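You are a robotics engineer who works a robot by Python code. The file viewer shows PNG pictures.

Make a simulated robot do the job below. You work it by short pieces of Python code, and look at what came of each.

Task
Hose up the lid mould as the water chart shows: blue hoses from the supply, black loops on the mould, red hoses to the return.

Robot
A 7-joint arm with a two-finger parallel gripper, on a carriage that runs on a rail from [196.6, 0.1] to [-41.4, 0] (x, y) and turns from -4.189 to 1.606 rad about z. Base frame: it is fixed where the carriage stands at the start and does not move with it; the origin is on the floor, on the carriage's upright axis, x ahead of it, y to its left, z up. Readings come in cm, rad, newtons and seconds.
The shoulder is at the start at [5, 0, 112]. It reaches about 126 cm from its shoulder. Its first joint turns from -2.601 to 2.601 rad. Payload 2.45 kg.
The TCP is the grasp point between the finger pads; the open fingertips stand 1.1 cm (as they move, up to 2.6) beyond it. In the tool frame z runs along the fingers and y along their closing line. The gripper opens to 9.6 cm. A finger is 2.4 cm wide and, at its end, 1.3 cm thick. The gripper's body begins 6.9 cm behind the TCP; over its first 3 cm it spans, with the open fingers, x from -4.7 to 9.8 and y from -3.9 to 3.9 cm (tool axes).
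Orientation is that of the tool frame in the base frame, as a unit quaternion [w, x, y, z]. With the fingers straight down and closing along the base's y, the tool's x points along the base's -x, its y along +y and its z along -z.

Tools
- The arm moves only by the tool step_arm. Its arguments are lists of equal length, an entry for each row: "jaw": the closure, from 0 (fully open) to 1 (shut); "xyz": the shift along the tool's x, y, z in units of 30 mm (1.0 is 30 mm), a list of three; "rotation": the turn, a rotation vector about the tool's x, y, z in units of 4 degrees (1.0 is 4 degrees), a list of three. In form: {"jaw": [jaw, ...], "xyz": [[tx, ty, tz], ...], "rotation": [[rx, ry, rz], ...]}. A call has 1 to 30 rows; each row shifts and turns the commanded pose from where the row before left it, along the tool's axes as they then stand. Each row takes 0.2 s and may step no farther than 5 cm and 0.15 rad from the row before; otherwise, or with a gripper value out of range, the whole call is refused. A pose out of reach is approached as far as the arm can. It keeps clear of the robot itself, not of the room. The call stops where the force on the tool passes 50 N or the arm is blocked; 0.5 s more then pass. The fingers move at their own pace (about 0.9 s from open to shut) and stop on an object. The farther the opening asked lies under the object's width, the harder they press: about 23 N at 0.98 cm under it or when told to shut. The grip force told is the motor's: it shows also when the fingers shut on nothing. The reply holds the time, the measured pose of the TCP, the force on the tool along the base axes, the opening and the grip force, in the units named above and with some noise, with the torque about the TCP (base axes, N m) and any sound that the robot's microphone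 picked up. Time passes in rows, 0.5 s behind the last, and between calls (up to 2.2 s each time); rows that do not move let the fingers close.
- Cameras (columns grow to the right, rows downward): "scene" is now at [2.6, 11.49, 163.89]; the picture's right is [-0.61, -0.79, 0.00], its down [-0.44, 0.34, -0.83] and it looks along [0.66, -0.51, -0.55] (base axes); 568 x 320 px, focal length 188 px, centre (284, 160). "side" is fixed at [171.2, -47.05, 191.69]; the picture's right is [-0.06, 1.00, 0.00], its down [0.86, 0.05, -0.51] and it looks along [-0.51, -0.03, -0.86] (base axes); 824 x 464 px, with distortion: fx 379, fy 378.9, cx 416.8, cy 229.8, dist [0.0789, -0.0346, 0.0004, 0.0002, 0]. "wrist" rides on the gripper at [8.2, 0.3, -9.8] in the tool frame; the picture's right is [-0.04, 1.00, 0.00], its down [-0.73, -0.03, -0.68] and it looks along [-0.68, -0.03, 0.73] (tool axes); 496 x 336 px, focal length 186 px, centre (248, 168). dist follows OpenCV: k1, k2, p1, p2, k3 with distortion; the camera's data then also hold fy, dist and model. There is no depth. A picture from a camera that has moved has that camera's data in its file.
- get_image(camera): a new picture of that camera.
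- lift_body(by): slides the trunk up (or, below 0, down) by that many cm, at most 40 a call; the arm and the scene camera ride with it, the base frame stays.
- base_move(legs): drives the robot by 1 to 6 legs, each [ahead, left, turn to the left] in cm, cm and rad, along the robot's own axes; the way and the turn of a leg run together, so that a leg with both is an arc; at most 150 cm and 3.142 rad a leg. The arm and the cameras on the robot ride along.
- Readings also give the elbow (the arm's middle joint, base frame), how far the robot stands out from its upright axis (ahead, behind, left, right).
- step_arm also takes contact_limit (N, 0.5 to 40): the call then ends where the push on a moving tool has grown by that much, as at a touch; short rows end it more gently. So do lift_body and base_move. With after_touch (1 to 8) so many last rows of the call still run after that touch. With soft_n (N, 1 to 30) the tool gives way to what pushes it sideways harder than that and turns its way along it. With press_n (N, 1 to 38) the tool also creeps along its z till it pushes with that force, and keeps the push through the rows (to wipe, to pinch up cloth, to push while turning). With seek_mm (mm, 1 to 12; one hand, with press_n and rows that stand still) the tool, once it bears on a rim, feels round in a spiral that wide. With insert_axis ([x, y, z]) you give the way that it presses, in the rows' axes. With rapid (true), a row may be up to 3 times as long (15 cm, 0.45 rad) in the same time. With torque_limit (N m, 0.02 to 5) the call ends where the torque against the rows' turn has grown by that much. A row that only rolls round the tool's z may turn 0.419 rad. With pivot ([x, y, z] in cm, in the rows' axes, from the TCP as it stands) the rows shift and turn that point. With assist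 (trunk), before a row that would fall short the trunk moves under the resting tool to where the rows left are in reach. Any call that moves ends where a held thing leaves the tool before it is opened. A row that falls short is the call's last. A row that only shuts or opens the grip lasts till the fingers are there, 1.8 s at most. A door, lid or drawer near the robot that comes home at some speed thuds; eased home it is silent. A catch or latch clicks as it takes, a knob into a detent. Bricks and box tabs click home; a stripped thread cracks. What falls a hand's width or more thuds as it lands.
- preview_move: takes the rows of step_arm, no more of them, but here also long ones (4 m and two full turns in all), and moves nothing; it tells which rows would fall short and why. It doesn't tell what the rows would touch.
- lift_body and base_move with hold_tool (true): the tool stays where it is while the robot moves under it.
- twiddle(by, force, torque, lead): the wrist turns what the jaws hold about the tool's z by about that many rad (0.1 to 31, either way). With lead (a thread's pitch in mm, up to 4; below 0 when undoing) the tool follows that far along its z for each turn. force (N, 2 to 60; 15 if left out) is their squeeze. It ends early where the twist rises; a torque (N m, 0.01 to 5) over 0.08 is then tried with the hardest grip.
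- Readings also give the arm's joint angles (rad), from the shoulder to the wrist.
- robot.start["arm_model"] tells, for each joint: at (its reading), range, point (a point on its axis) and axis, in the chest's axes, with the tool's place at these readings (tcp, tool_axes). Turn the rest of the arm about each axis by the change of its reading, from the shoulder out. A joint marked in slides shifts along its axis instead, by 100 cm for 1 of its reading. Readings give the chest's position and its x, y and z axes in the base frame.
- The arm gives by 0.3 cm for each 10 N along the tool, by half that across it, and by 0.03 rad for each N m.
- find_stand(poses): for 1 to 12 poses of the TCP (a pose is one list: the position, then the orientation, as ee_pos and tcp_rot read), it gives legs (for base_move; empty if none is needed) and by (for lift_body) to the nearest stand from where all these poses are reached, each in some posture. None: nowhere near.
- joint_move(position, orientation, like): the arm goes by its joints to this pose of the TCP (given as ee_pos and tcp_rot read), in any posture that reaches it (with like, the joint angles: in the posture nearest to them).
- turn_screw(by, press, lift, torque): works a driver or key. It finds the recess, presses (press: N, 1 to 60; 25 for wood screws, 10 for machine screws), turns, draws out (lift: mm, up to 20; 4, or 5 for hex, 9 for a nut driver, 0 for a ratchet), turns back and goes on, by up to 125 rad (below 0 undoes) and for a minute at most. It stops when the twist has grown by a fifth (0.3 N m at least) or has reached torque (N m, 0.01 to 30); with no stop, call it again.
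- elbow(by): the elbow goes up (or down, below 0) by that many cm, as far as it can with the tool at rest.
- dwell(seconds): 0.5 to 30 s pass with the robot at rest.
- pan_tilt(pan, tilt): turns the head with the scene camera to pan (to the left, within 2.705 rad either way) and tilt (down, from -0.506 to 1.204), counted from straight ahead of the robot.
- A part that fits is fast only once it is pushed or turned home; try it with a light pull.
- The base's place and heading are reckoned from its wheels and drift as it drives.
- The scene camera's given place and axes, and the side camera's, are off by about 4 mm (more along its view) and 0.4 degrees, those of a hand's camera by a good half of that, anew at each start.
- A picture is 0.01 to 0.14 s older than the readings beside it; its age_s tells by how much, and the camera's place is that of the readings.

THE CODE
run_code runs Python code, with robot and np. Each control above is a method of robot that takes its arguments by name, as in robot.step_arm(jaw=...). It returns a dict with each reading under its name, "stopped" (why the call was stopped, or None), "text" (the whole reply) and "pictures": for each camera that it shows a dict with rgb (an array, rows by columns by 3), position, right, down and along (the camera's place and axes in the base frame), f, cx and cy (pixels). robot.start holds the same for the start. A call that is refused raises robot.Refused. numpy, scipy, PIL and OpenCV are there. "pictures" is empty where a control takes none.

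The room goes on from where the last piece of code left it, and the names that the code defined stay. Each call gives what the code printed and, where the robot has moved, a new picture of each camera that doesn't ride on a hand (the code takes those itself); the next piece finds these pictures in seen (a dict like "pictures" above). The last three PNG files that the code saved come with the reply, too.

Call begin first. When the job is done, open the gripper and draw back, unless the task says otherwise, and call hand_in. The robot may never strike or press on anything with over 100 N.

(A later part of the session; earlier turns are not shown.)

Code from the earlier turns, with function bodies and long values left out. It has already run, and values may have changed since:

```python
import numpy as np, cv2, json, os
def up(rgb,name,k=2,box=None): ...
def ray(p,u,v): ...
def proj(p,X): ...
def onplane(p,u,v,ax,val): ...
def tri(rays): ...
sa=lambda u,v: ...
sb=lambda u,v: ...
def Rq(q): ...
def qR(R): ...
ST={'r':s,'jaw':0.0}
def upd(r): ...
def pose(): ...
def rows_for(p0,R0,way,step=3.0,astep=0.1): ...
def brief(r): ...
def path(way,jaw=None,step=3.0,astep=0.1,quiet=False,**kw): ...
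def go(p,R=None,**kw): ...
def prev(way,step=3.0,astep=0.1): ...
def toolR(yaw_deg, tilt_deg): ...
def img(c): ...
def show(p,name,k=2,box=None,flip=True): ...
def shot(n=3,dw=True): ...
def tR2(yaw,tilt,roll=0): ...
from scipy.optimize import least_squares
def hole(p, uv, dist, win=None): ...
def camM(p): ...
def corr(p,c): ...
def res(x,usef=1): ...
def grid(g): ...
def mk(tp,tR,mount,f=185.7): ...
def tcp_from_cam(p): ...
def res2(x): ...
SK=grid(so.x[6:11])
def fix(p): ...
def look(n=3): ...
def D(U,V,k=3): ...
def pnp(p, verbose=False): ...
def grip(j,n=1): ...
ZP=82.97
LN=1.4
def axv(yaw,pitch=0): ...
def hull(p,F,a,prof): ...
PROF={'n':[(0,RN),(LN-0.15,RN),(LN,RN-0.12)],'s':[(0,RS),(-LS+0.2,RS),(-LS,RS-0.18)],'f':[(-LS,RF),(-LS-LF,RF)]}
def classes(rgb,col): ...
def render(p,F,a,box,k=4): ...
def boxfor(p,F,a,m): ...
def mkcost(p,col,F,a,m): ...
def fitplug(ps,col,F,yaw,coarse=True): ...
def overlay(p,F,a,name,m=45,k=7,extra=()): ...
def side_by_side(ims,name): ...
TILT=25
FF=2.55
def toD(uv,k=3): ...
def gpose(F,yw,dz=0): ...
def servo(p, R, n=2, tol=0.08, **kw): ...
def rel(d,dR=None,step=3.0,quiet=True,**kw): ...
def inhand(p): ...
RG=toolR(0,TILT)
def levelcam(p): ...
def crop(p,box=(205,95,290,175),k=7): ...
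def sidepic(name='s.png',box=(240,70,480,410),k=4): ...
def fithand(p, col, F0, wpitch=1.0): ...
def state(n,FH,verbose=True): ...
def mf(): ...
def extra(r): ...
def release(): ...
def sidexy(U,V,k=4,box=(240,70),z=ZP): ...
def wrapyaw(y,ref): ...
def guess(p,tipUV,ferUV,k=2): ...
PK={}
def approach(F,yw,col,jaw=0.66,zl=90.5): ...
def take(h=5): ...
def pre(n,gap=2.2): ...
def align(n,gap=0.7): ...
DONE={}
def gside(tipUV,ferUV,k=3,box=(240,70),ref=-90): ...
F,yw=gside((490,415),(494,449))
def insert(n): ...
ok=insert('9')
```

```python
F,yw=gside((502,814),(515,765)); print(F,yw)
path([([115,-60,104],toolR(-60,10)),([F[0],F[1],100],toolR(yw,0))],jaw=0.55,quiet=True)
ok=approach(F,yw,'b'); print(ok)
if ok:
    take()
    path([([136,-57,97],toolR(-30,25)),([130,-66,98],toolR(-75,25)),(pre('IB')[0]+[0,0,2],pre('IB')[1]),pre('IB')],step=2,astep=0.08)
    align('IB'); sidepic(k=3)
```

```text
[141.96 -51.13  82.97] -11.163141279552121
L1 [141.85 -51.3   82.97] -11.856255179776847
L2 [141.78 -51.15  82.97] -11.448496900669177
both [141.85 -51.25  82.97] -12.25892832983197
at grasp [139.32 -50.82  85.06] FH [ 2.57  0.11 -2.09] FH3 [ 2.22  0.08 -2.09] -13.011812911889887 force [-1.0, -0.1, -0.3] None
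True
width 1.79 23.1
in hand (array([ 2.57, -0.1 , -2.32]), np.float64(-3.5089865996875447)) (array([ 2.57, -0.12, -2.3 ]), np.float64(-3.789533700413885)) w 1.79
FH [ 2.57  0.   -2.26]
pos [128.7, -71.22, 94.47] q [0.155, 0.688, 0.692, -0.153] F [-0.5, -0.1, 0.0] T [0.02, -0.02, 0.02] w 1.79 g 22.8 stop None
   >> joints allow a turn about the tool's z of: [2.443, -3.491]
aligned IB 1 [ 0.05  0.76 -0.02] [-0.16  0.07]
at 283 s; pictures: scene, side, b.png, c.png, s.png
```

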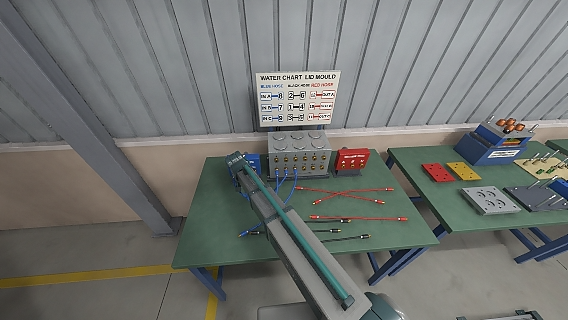

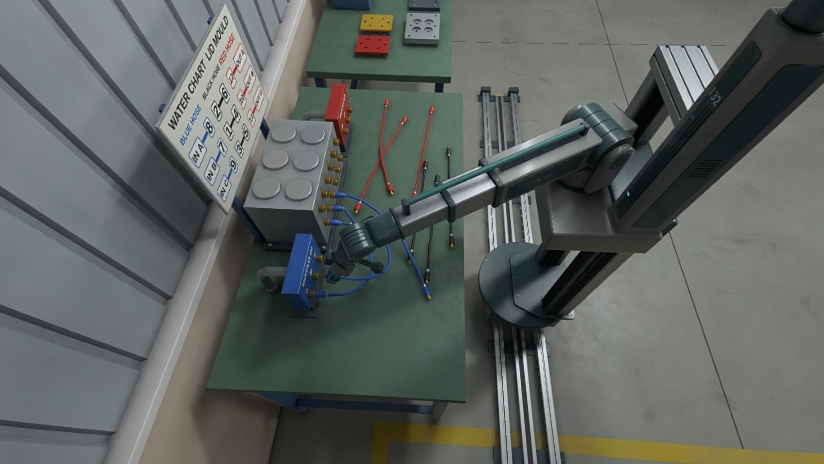

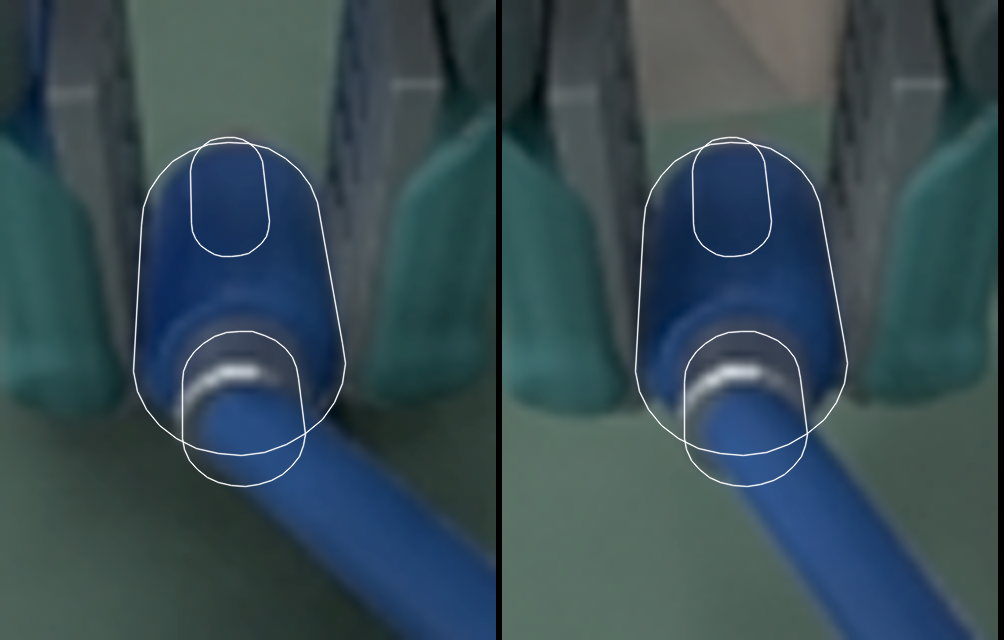

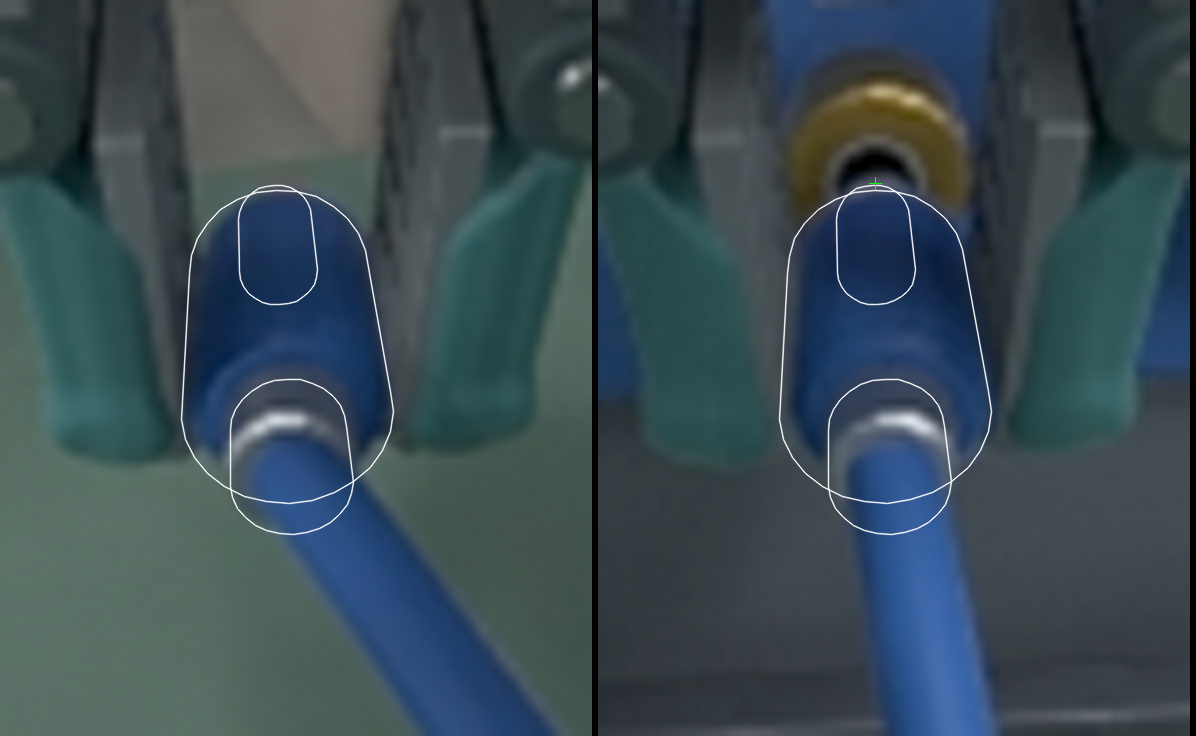

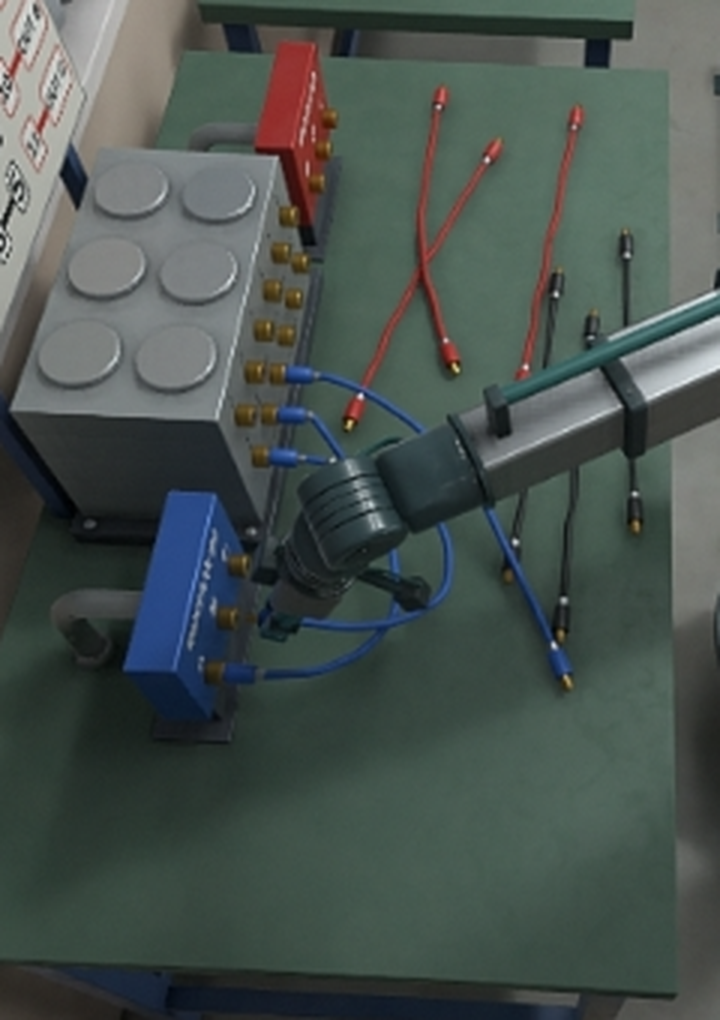

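```python
def hl(p,FH):
    # offset (px) of the ferrule's bright rim below the model's ferrule top
    q=levelcam(p); h=hull(q,FH,axv(0),PROF['f']); vt=h[:,1].max(); uc=h[:,0].mean()
    g=p['rgb'].astype(float).min(2)
    v0=int(vt-13);u0=int(round(uc-5)); c=g[v0:v0+13,u0:u0+8].mean(1)
    j=np.argmax(c); w=np.clip(c-c[j]*0.6-np.median(c)*0.4,0,None); w[abs(np.arange(len(c))-j)>2]=0
    return vt-(v0+(w*np.arange(len(c))).sum()/w.sum()),c[j]
def rimfix(ref=6.7):
    p=look(); d,b=hl(p,PK['FH']); dz=(ref-d)*0.075
    print('rim',round(d,2),round(b),'dz',round(dz,3)); return dz
dz=rimfix(); PK['FH'][2]+=dz; rimfix()
align('IB')
ok=insert('IB'); print(ok)
if ok:
    release(); Z=look(); show(Z,'a.png',2); sidepic(k=3)
```

```text
rim 5.35 158 dz 0.101
rim 6.62 162 dz 0.006
aligned IB 1 [-0.02  0.81 -0.02] [-0.06  0.07]
entered [ 0.06 -0.65 -0.  ] [ 3.82  5.87 -0.16]
  push [ 3.43  6.16 -0.7 ] 
  push [ 2.52  9.83 -0.78] 
  push [ 2.52 14.37 -1.15] 
  push [ 2.82 13.03 -1.28] 
  push [ 2.54 12.54 -1.13] heard: snap
snap True depth [ 0.08 -1.49  0.01]
pull [ 2.42 -7.6  -0.19] depth [ 0.07 -1.52  0.01]
True
at 304 s; pictures: scene, side, d.png, a.png, s.png
```

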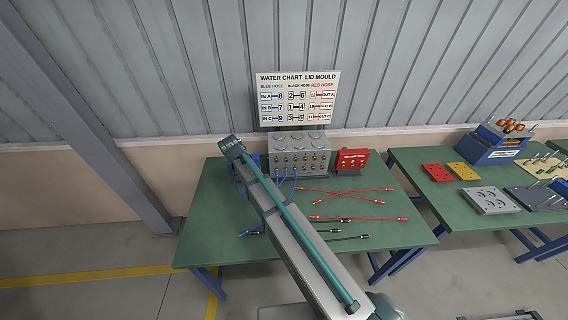

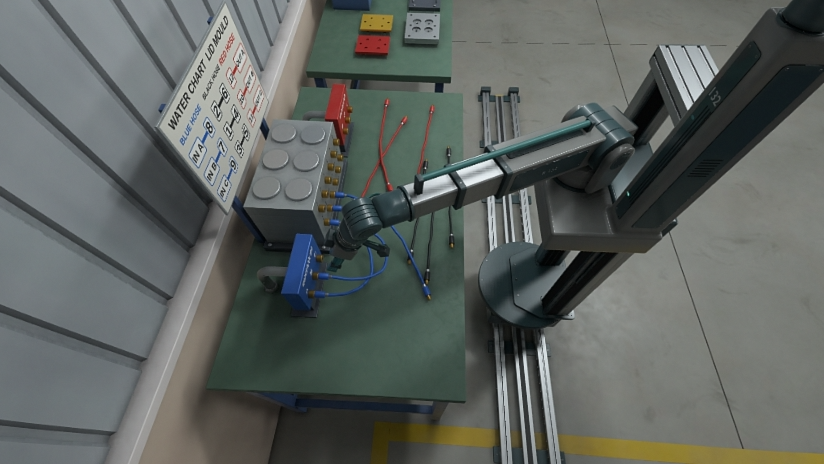

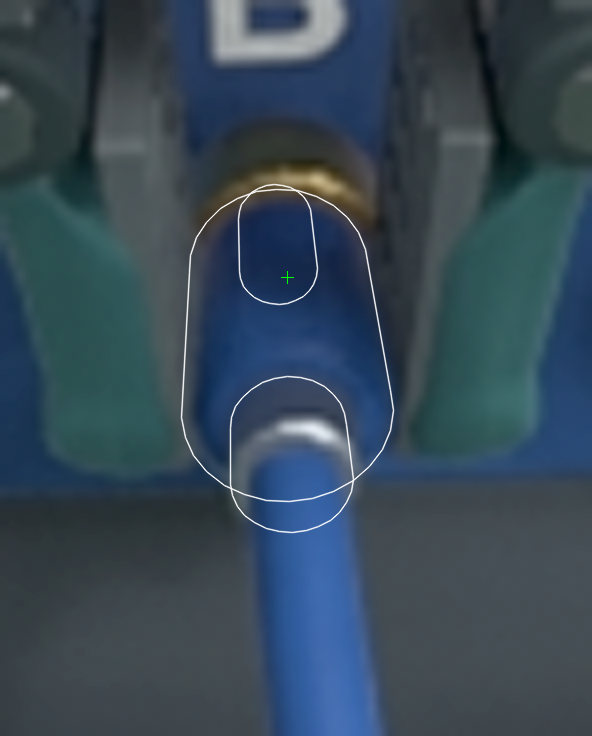

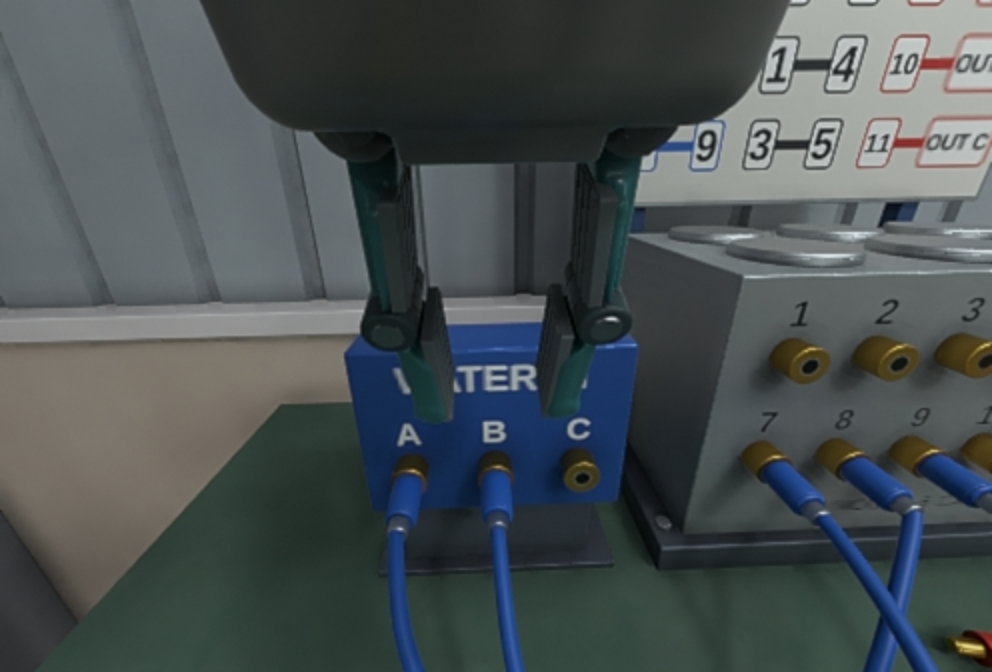

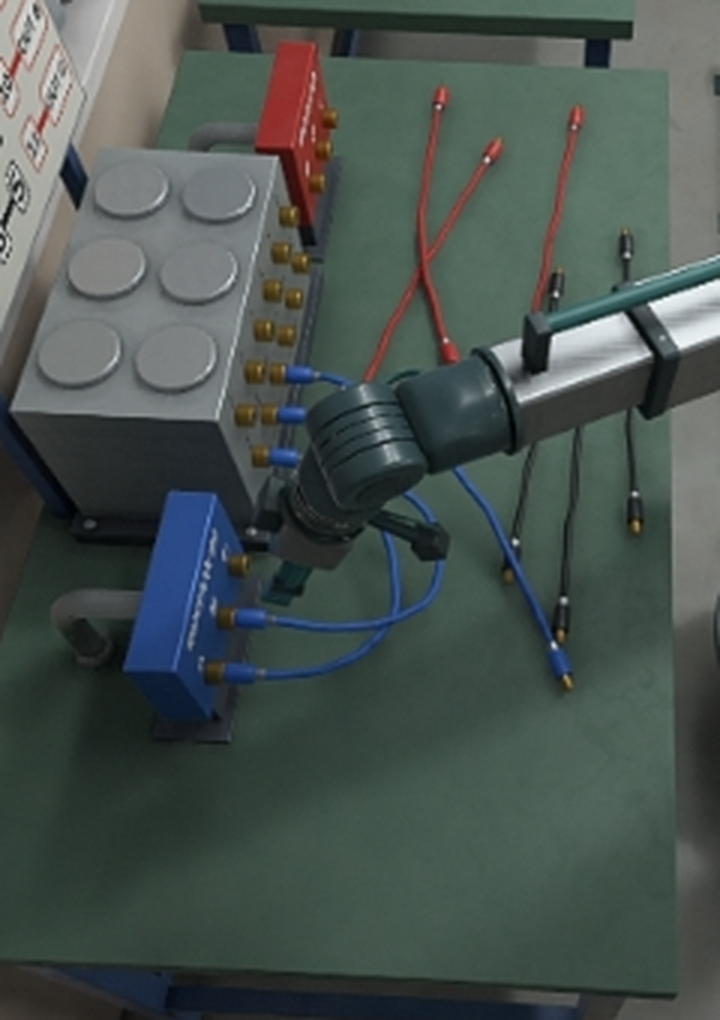

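```python
def take(h=5):
    r=grip(1.0); print('width',r['gripper_width'],r['grasp_force'])
    H0=look(); r=rel([0,0,h],step=1.5); H1=look()
    FH=PK['FH'].copy(); FH[1]=0; FH[2]=0.5*(FH[2]-2.12)
    PK['H0'],PK['H1']=H0,H1; PK['FH']=FH; print('FH',FH,'w',ST['r']['gripper_width'])
    side_by_side([overlay(levelcam(h),FH,axv(0),None,18,8) for h in(H0,H1)],'b.png')
    return 1.6<ST['r']['gripper_width']<1.95
def align2(n):
    dz=rimfix()
    if abs(dz)<0.25: PK['FH'][2]+=dz
    else: print('RIM ODD')
    align(n); return abs(dz)<0.25
F,yw=gside((569,689),(554,646)); print(F,yw)
path([([128,-58,102],toolR(-40,10)),([F[0],F[1],96],toolR(yw,0))],jaw=0.55,quiet=True)
ok=approach(F,yw,'b'); print(ok)
if ok and take():
    path([([126,-53,98],toolR(-20,25)),([124,-65,99],toolR(-72,25)),(pre('IC')[0]+[0,0,2],pre('IC')[1]),pre('IC')],step=2,astep=0.08)
    align2('IC'); sidepic(k=3)
```

```text
[129.4  -46.07  82.97] 20.788787678522908
L1 [129.51 -46.01  82.97] 23.04780623936894
L2 [129.52 -46.07  82.97] 22.81727543322409
both [129.53 -46.01  82.97] 23.5269501327179
at grasp [127.2  -47.06  85.05] FH [ 2.56  0.04 -2.08] FH3 [ 2.5   0.03 -2.08] 23.07355178748221 force [0.9, -0.6, 0.6] None
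True
width 1.79 23.2
FH [ 2.56  0.   -2.1 ] w 1.79
pos [123.07, -71.14, 94.05] q [0.152, 0.69, 0.69, -0.155] F [0.4, -0.3, -1.5] T [-0.05, -0.04, 0.05] w 1.79 g 22.9 stop None
   >> joints allow a turn about the tool's z of: [2.443, -3.491]
rim 5.04 163 dz 0.124
aligned IC 1 [-0.04  0.65  0.05] [0.01 0.09]
at 328 s; pictures: scene, side, b.png, c.png, s.png
```

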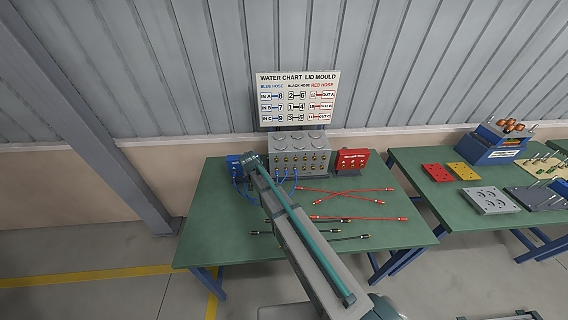

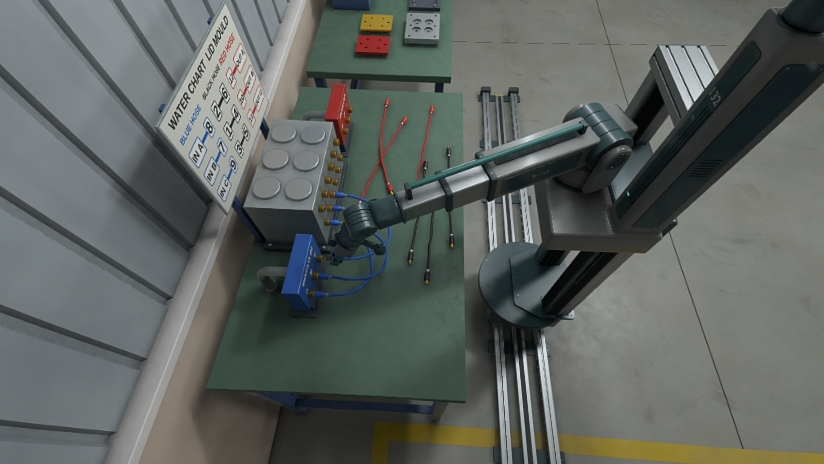

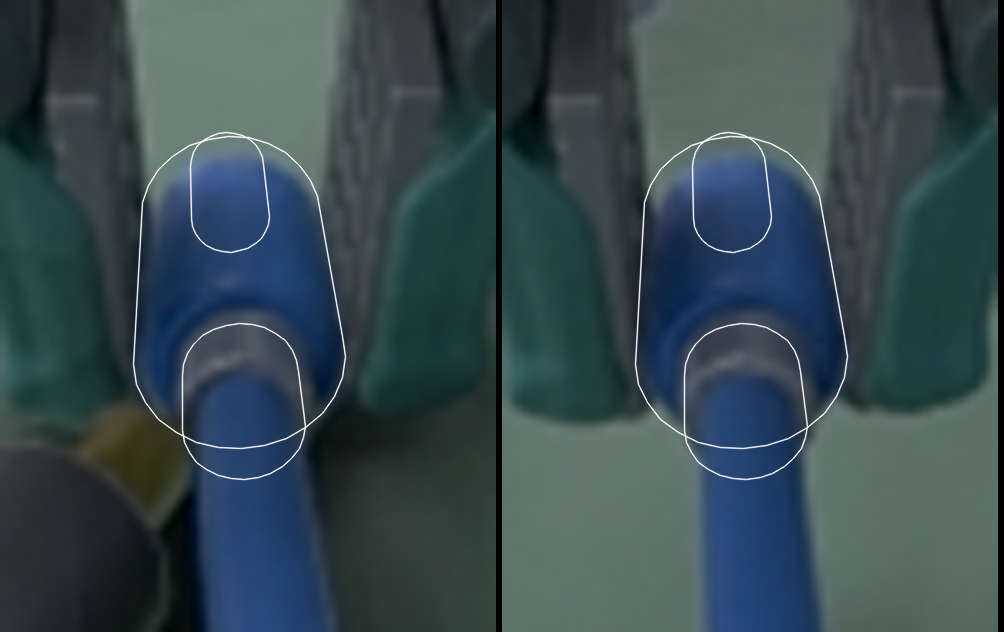

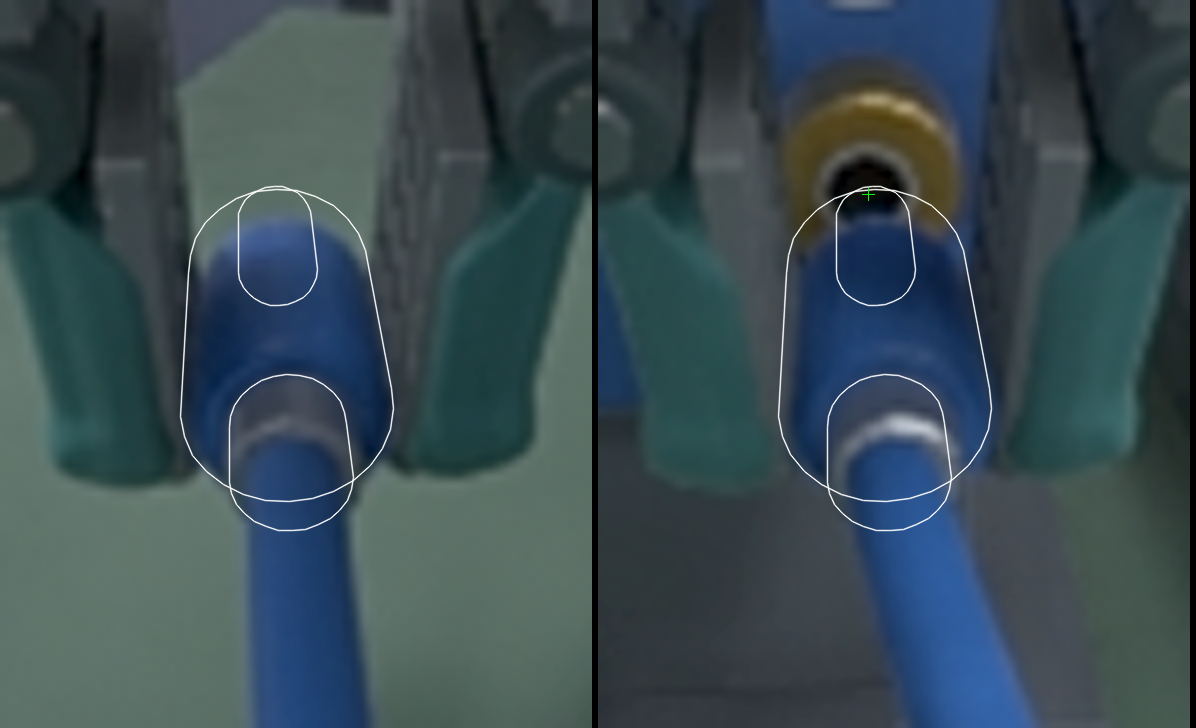

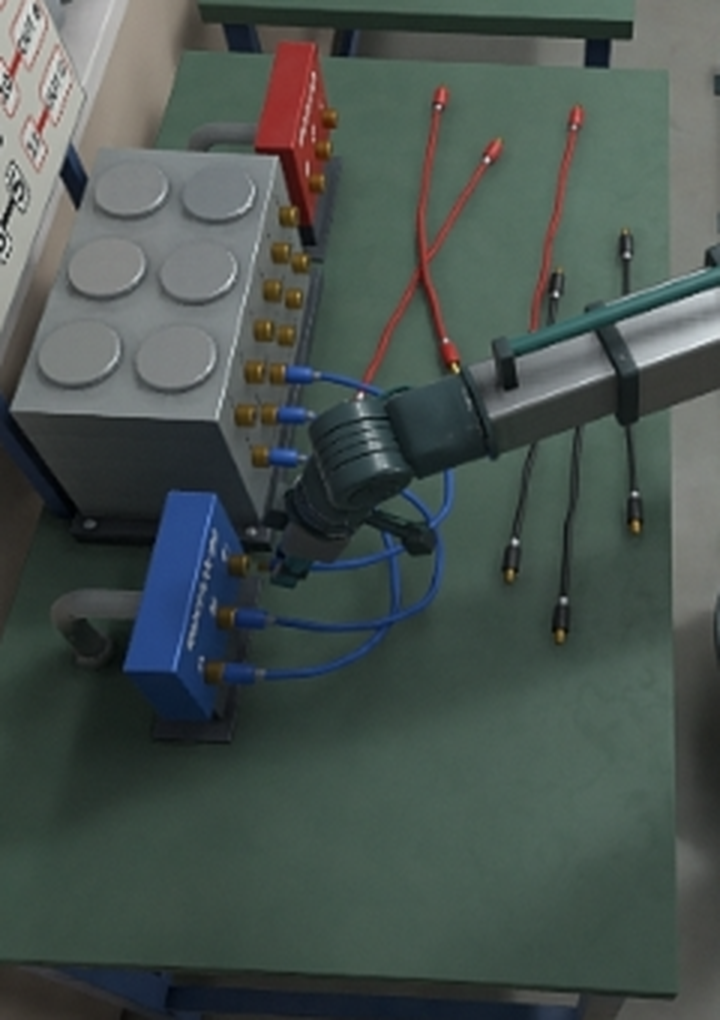

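```python
def frontv(p,col):
    br,sl=classes(p['rgb'],col); c=sl[:,247:253].mean(1)
    # picture is upside down: the sleeve's front edge is at the larger row
    v=140
    while v<175 and (c[v]>0.5 or c[v+1]>0.5): v+=1
    return v-1+(c[v-1]-0.5)/max(1e-3,c[v-1]-c[v])
def modelv(FH,pitch):
    q=levelcam(PK['H1']); a=axv(0,pitch)
    return hull(q,FH,a,PROF['s'])[:,1].max(),hull(q,FH,a,PROF['f'])[:,1].max()
def handfit(vf=None,ref=(1.25,6.7)):
    p=look(); FH=PK['FH']; d,b=hl(p,FH); vr=modelv(FH,0)[1]-d
    if vf is None: vf=frontv(PK['H1'],PK['col'])
    def f(x):
        m=modelv(np.array([FH[0],0,x[0]]),x[1]); return [(m[0]-ref[0]-vf)/0.3,(m[1]-ref[1]-vr)/0.3,x[1]/6]
    x=least_squares(f,[FH[2],0.01],diff_step=None,x_scale=[0.1,1],jac=lambda x:np.array([(np.array(f(x+e))-np.array(f(x-e)))/(2*np.abs(e).sum()) for e in np.diag([0.03,0.5])]).T).x
    print('front v',round(vf,2),'rim v',round(vr,2),'bright',round(b),'-> z',round(x[0],2),'pitch',round(x[1],1))
    return x
def state(n,FH,verbose=True):
    p,ob=pnp(look(),verbose)
    Rl=p['tR']*RG.inv()
    Fw=p['tp']+Rl.apply(FH); a=Rl.apply(axv(0,PK.get('pitch',0))); tip=Fw+a*LN
    return p,Fw,a,tip,Rl
def align(n,gap=0.7):
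    FH=PK['FH']; Rt=toolR(-90,TILT-PK.get('pitch',0))
    for i in range(5):
        p,Fw,a,tip,Rl=state(n,FH,False)
        d=SK[n]+[0,gap,0]-tip; dR=Rt*p['tR'].inv()
        if i>0 and abs(d[0])<0.06 and abs(d[2])<0.06 and abs(d[1])<0.25: break
        d=d-(dR.apply(tip-p['tp'])-(tip-p['tp']))
        rel(d,dR,step=0.5,astep=0.03,contact_limit=4)
    else: p,Fw,a,tip,Rl=state(n,FH,False)
    print('aligned',n,i,tip-SK[n],np.degrees([a[0],a[2]]))
    PK['gap']=(tip-SK[n])[1]
    side_by_side([overlay(levelcam(PK['H1']),FH,axv(0,PK.get('pitch',0)),None,24,8),overlay(p,Fw,a,None,24,8,extra=[SK[n]])],'c.png')
def align2(n,vf=None):
    x=handfit(vf); good=abs(x[0]+2.12)<0.4 and abs(x[1])<8
    if good: PK['FH'][2]=x[0]; PK['pitch']=x[1]; align(n)
    else:
        print('ODD HAND FIT'); PK['pitch']=0; p,Fw,a,tip,Rl=state(n,PK['FH'],False)
        side_by_side([overlay(levelcam(PK['H1']),PK['FH'],axv(0),None,24,8),overlay(p,Fw,a,None,24,8,extra=[SK[n]])],'c.png')
    return good
rel([0,0.7,0],step=0.5)
align2('IC')
```

```text
front v 157.57 rim v 132.0 bright 133 -> z -2.28 pitch -5.4
aligned IC 2 [-0.05  0.71  0.03] [-0.15  0.06]
at 333 s; pictures: scene, side, c.png
```

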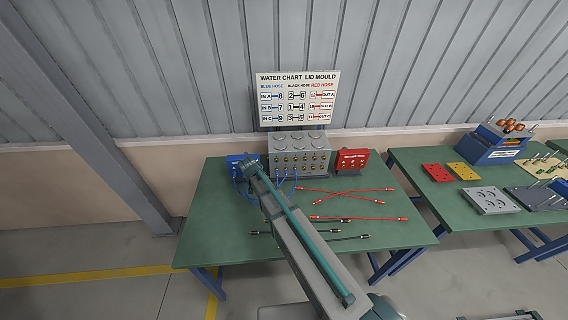

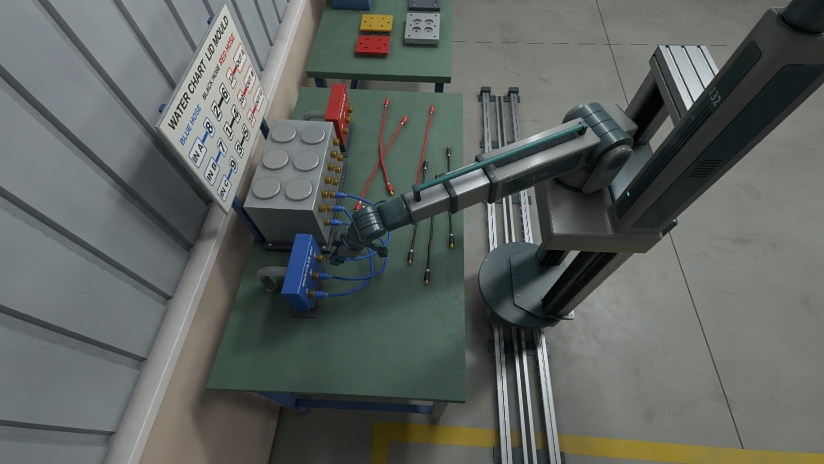

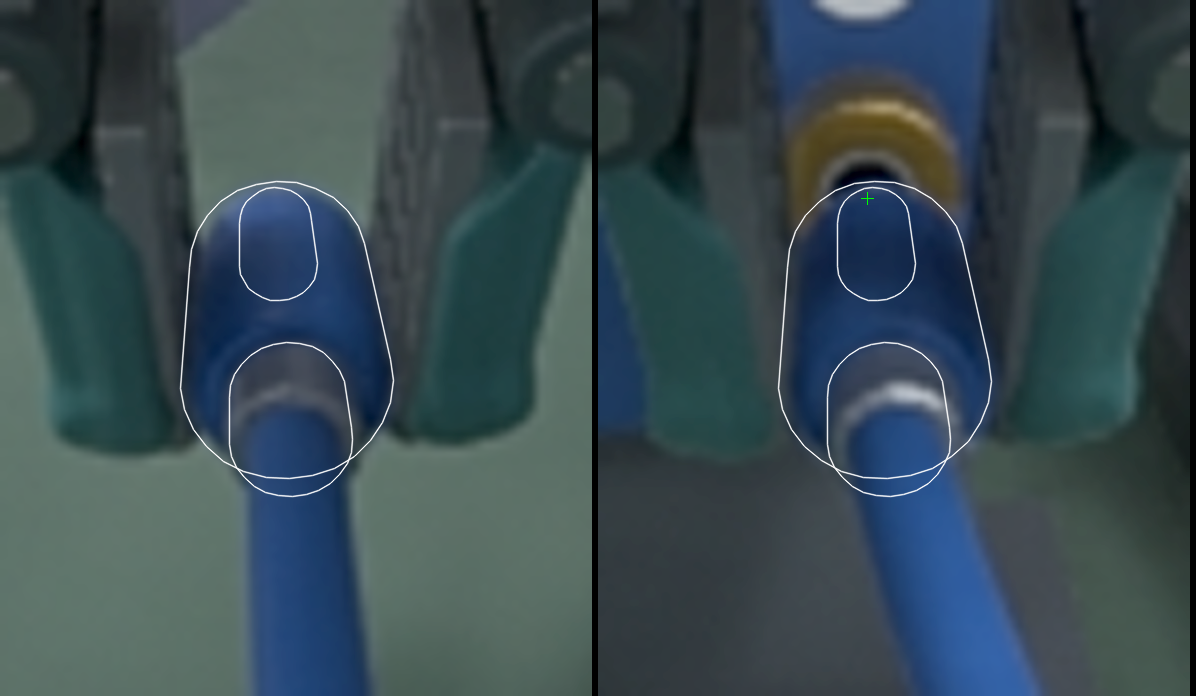

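```python
PK['FH'][0]=2.42
align2('IC')
ok=insert('IC'); print(ok)
if ok:
    release(); Z=look(); show(Z,'a.png',2); sidepic(k=3)
```

```text
front v 157.57 rim v 132.0 bright 155 -> z -2.22 pitch -5.8
aligned IC 1 [-0.02  0.75  0.  ] [-0.07  0.25]
entered [ 0.03 -0.58 -0.07] [ 1.6   5.28 -0.66]
  push [ 1.87  5.18 -0.45] 
  push [ 1.52  8.67 -0.83] 
  push [ 1.68 12.95 -1.55] 
  push [ 2.26 14.6  -1.18] 
  push [ 2.36 12.05  0.16] heard: snap
snap True depth [ 0.03 -1.46 -0.04]
pull [ 1.82 -7.98  0.22] depth [ 0.06 -1.39 -0.05]
True
at 353 s; pictures: scene, side, d.png, a.png, s.png
```

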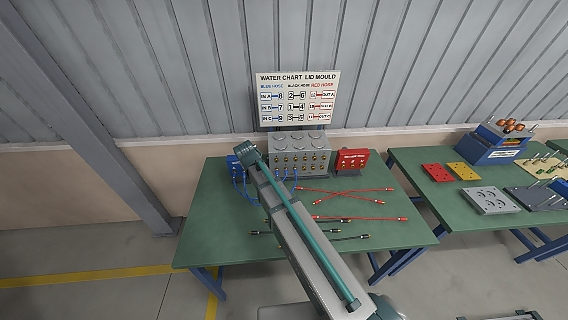

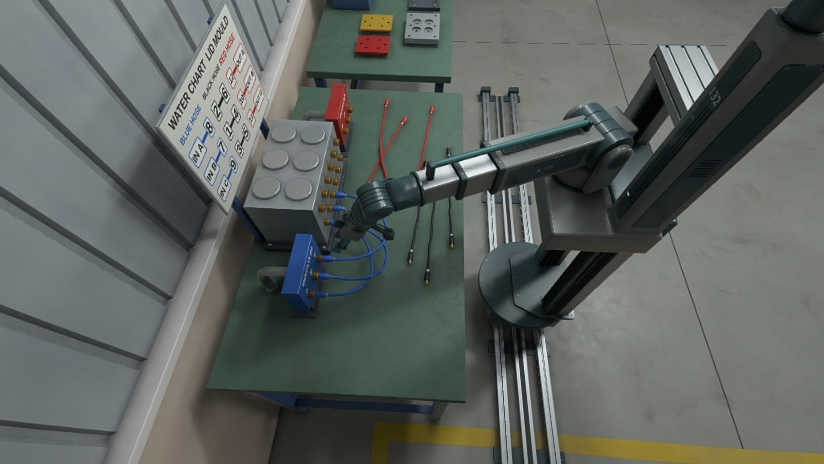

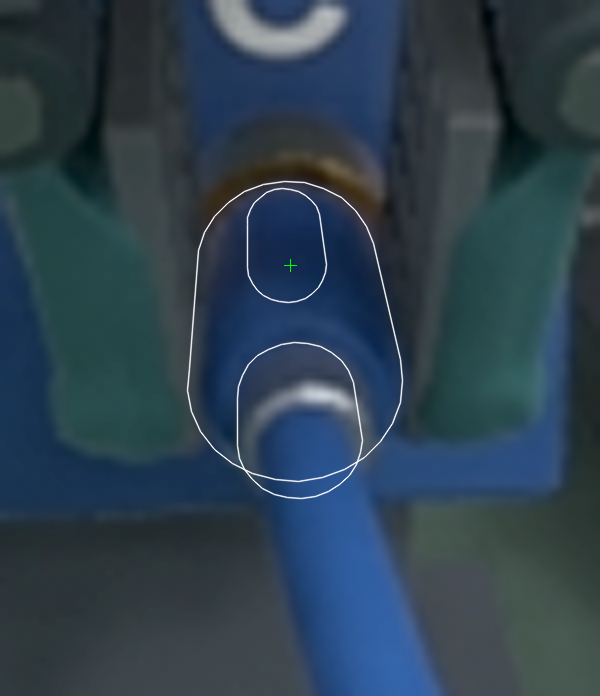

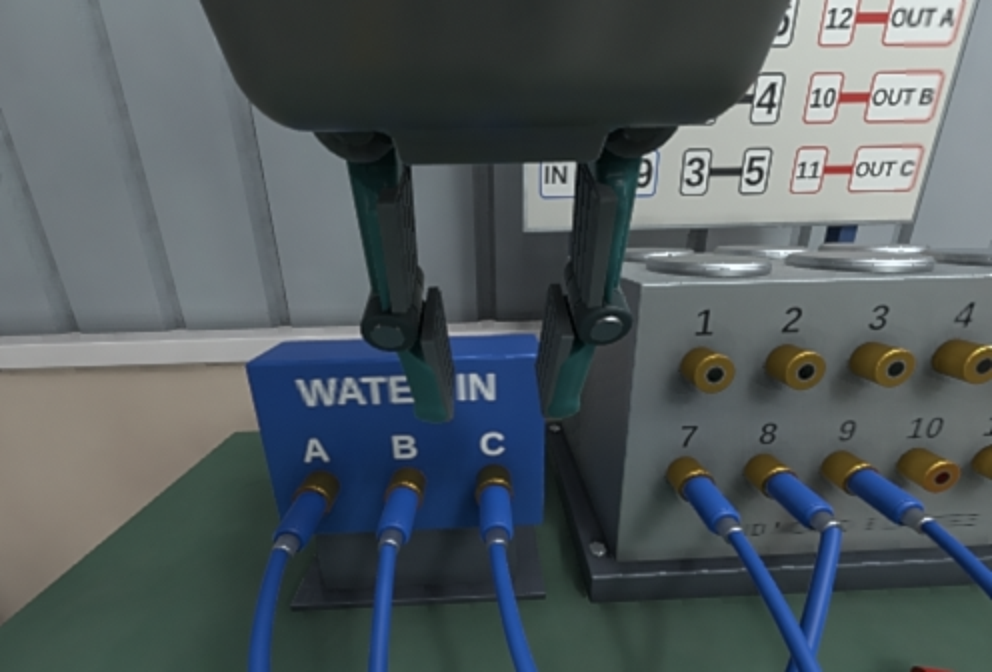

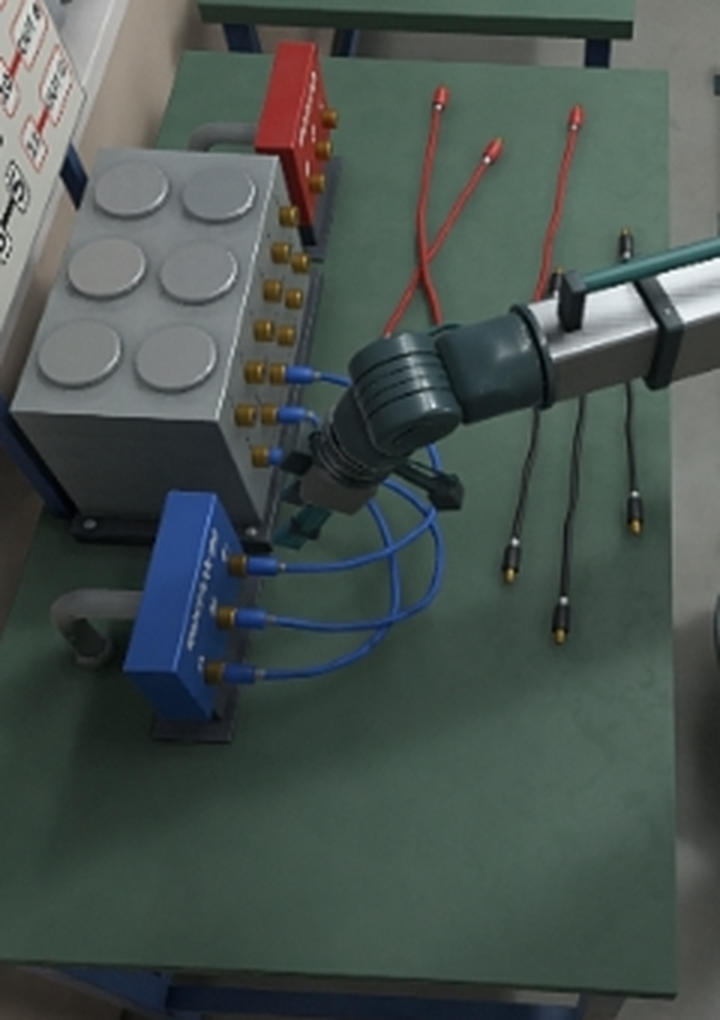

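```python
def approach(F,yw,col,jaw=0.66,zl=90.5,back=0.3,jl=0.55,tl=0,cl=None):
    PK['pitch']=0
    P=np.array(F,float)-back*axv(yw); P[2]=zl
    kw=dict(contact_limit=cl) if cl else {}
    r=go(P,toolR(yw,tl),jaw=jl,quiet=True,**kw)
    if r['stopped']: return False
    L1=look(); F,yw=fitplug([L1],col,F,yw); print('L1',F,yw)
    r=go(*gpose(F,yw,3),step=1.5,astep=0.08,quiet=True,**kw)
    if r['stopped']: return False
    L2=look(); print('L2',*fitplug([L2],col,F,yw,False))
    F,yw=fitplug([L1,L2],col,F,yw,False); print('both',F,yw)
    grip(jaw)
    gp,gR=gpose(F,yw,0.05)
    r=rel(gp+[0,0,1.0]-L2['tp'],gR*L2['tR'].inv(),step=1.0,contact_limit=4)
    if not r['stopped']:
        L=look(1)
        r=rel(gp-L['tp'],gR*L['tR'].inv(),step=0.4,contact_limit=3)
    L3=look(); Rl=L3['tR']*RG.inv(); FH=Rl.inv().apply(F-L3['tp'])
    F3,y3=fitplug([L3],col,F,yw,False); FH3=Rl.inv().apply(F3-L3['tp'])
    print('at grasp',L3['tp'],'FH',FH,'FH3',FH3,y3,'force',ST['r']['contact_force'],r['stopped'])
    PK.update(F=F,yw=yw,FH=FH,FH3=FH3,col=col,L=[L1,L2,L3],stopped=r['stopped'])
    PK['ims']=[overlay(L,F,axv(yw),None,22,6) for L in (L1,L2,L3)]
    side_by_side(PK['ims'],'a.png')
    return r['stopped'] is None and abs(FH3[1])<0.3 and abs(FH[0]-FF)<0.3 and abs(FH[2]+2.08)<0.25
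path([([110,-62,106],toolR(-60,10)),([95.5,-68,102],toolR(-10,0))],jaw=0.66,quiet=True)
ok=approach(np.array([99.82,-71.71,ZP]),-10.5,'r',back=4.3,jl=0.66,zl=91.5,cl=5); print(ok)
sidepic(k=3)
```

```text
L1 [ 99.68 -71.82  82.97] -10.843504457133639
L2 [ 99.77 -71.76  82.97] -10.574947260691879
both [ 99.73 -71.78  82.97] -11.385337875223263
at grasp [ 97.21 -71.41  84.92] FH [ 2.54  0.16 -1.95] FH3 [ 2.63  0.15 -1.95] -9.76072979677286 force [-0.4, -0.4, 0.1] None
True
at 369 s; pictures: scene, side, a.png, s.png
```

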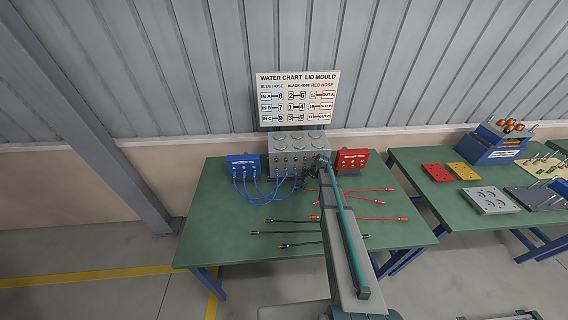

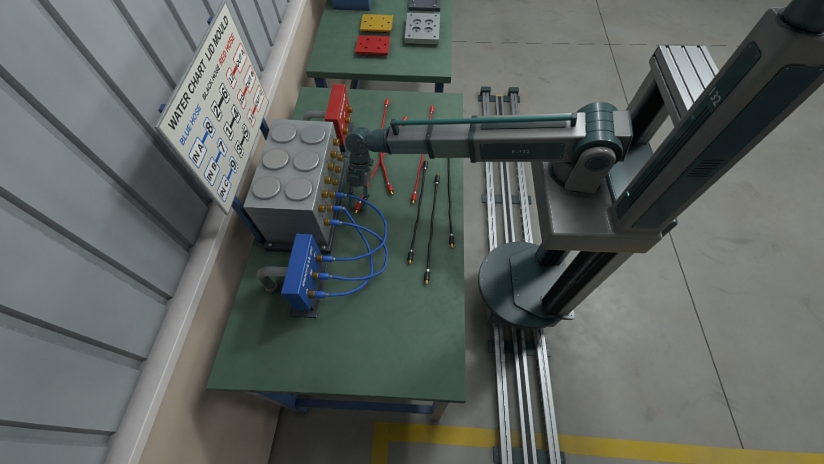

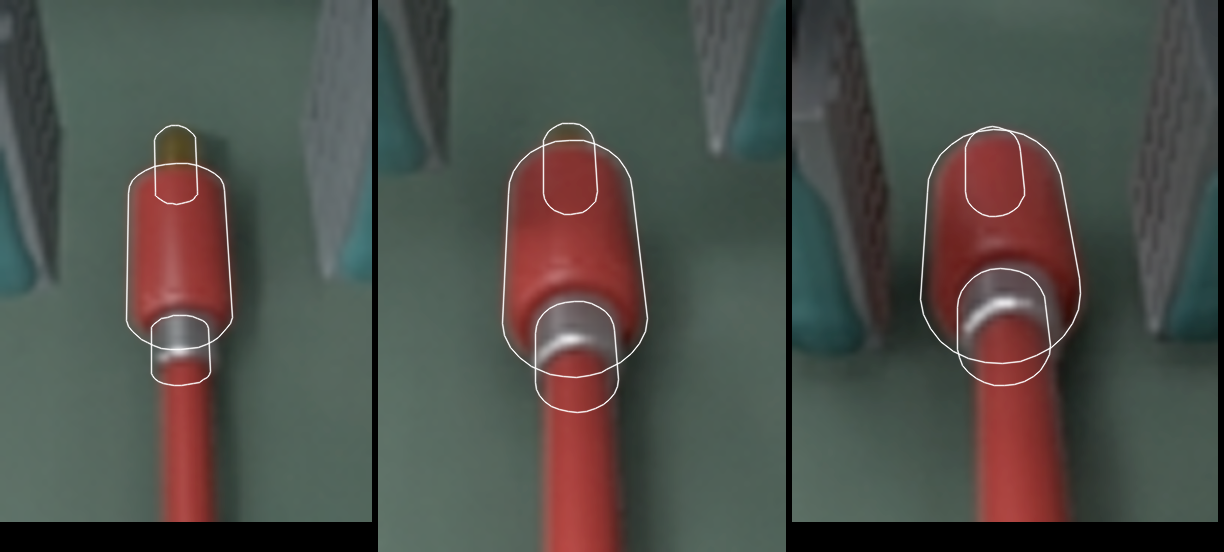

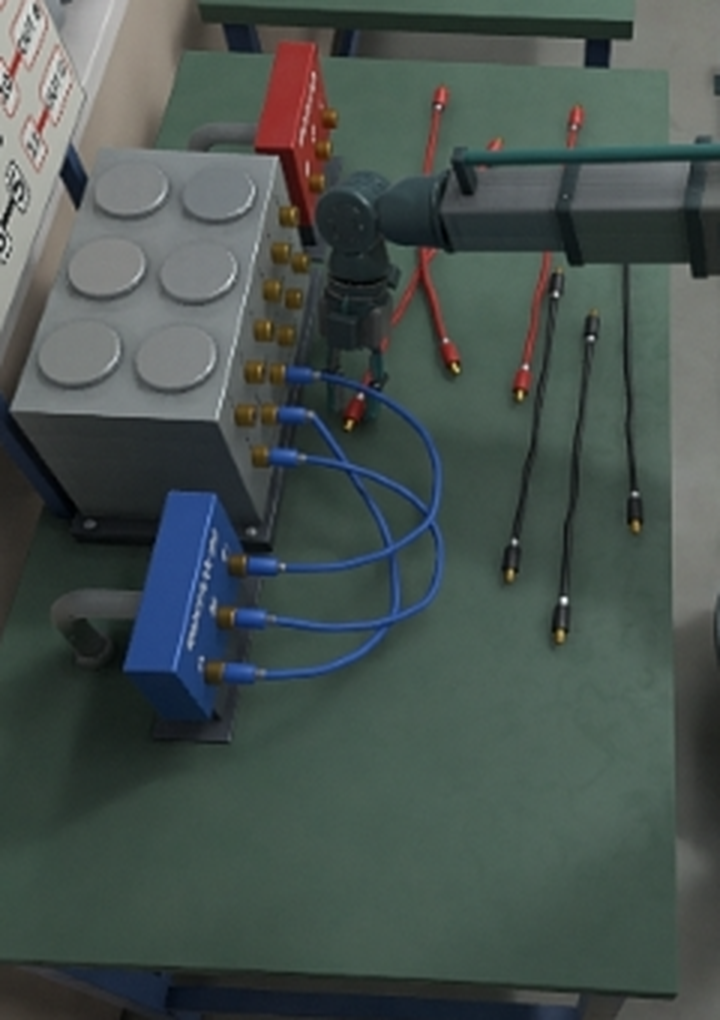

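```python
if take(2):
    path([([92,-69,89],toolR(-20,25)),([87.5,-69,93],toolR(-55,25)),pre('12')],step=1.5,astep=0.07)
    align2('12'); sidepic(k=3)
```

```text
width 1.83 22.6
FH [ 2.54  0.   -2.03] w 1.83
pos [84.67, -71.16, 94.0] q [0.153, 0.691, 0.69, -0.152] F [-0.8, 0.0, -0.5] T [0.01, 0.01, 0.07] w 1.83 g 23.2 stop None
   >> joints allow a turn about the tool's z of: [3.142, -2.618]
front v 160.85 rim v 132.64 bright 171 -> z -1.95 pitch -0.7
aligned 12 2 [-0.04  0.75 -0.04] [ 0.06 -0.28]
at 384 s; pictures: scene, side, b.png, c.png, s.png
```

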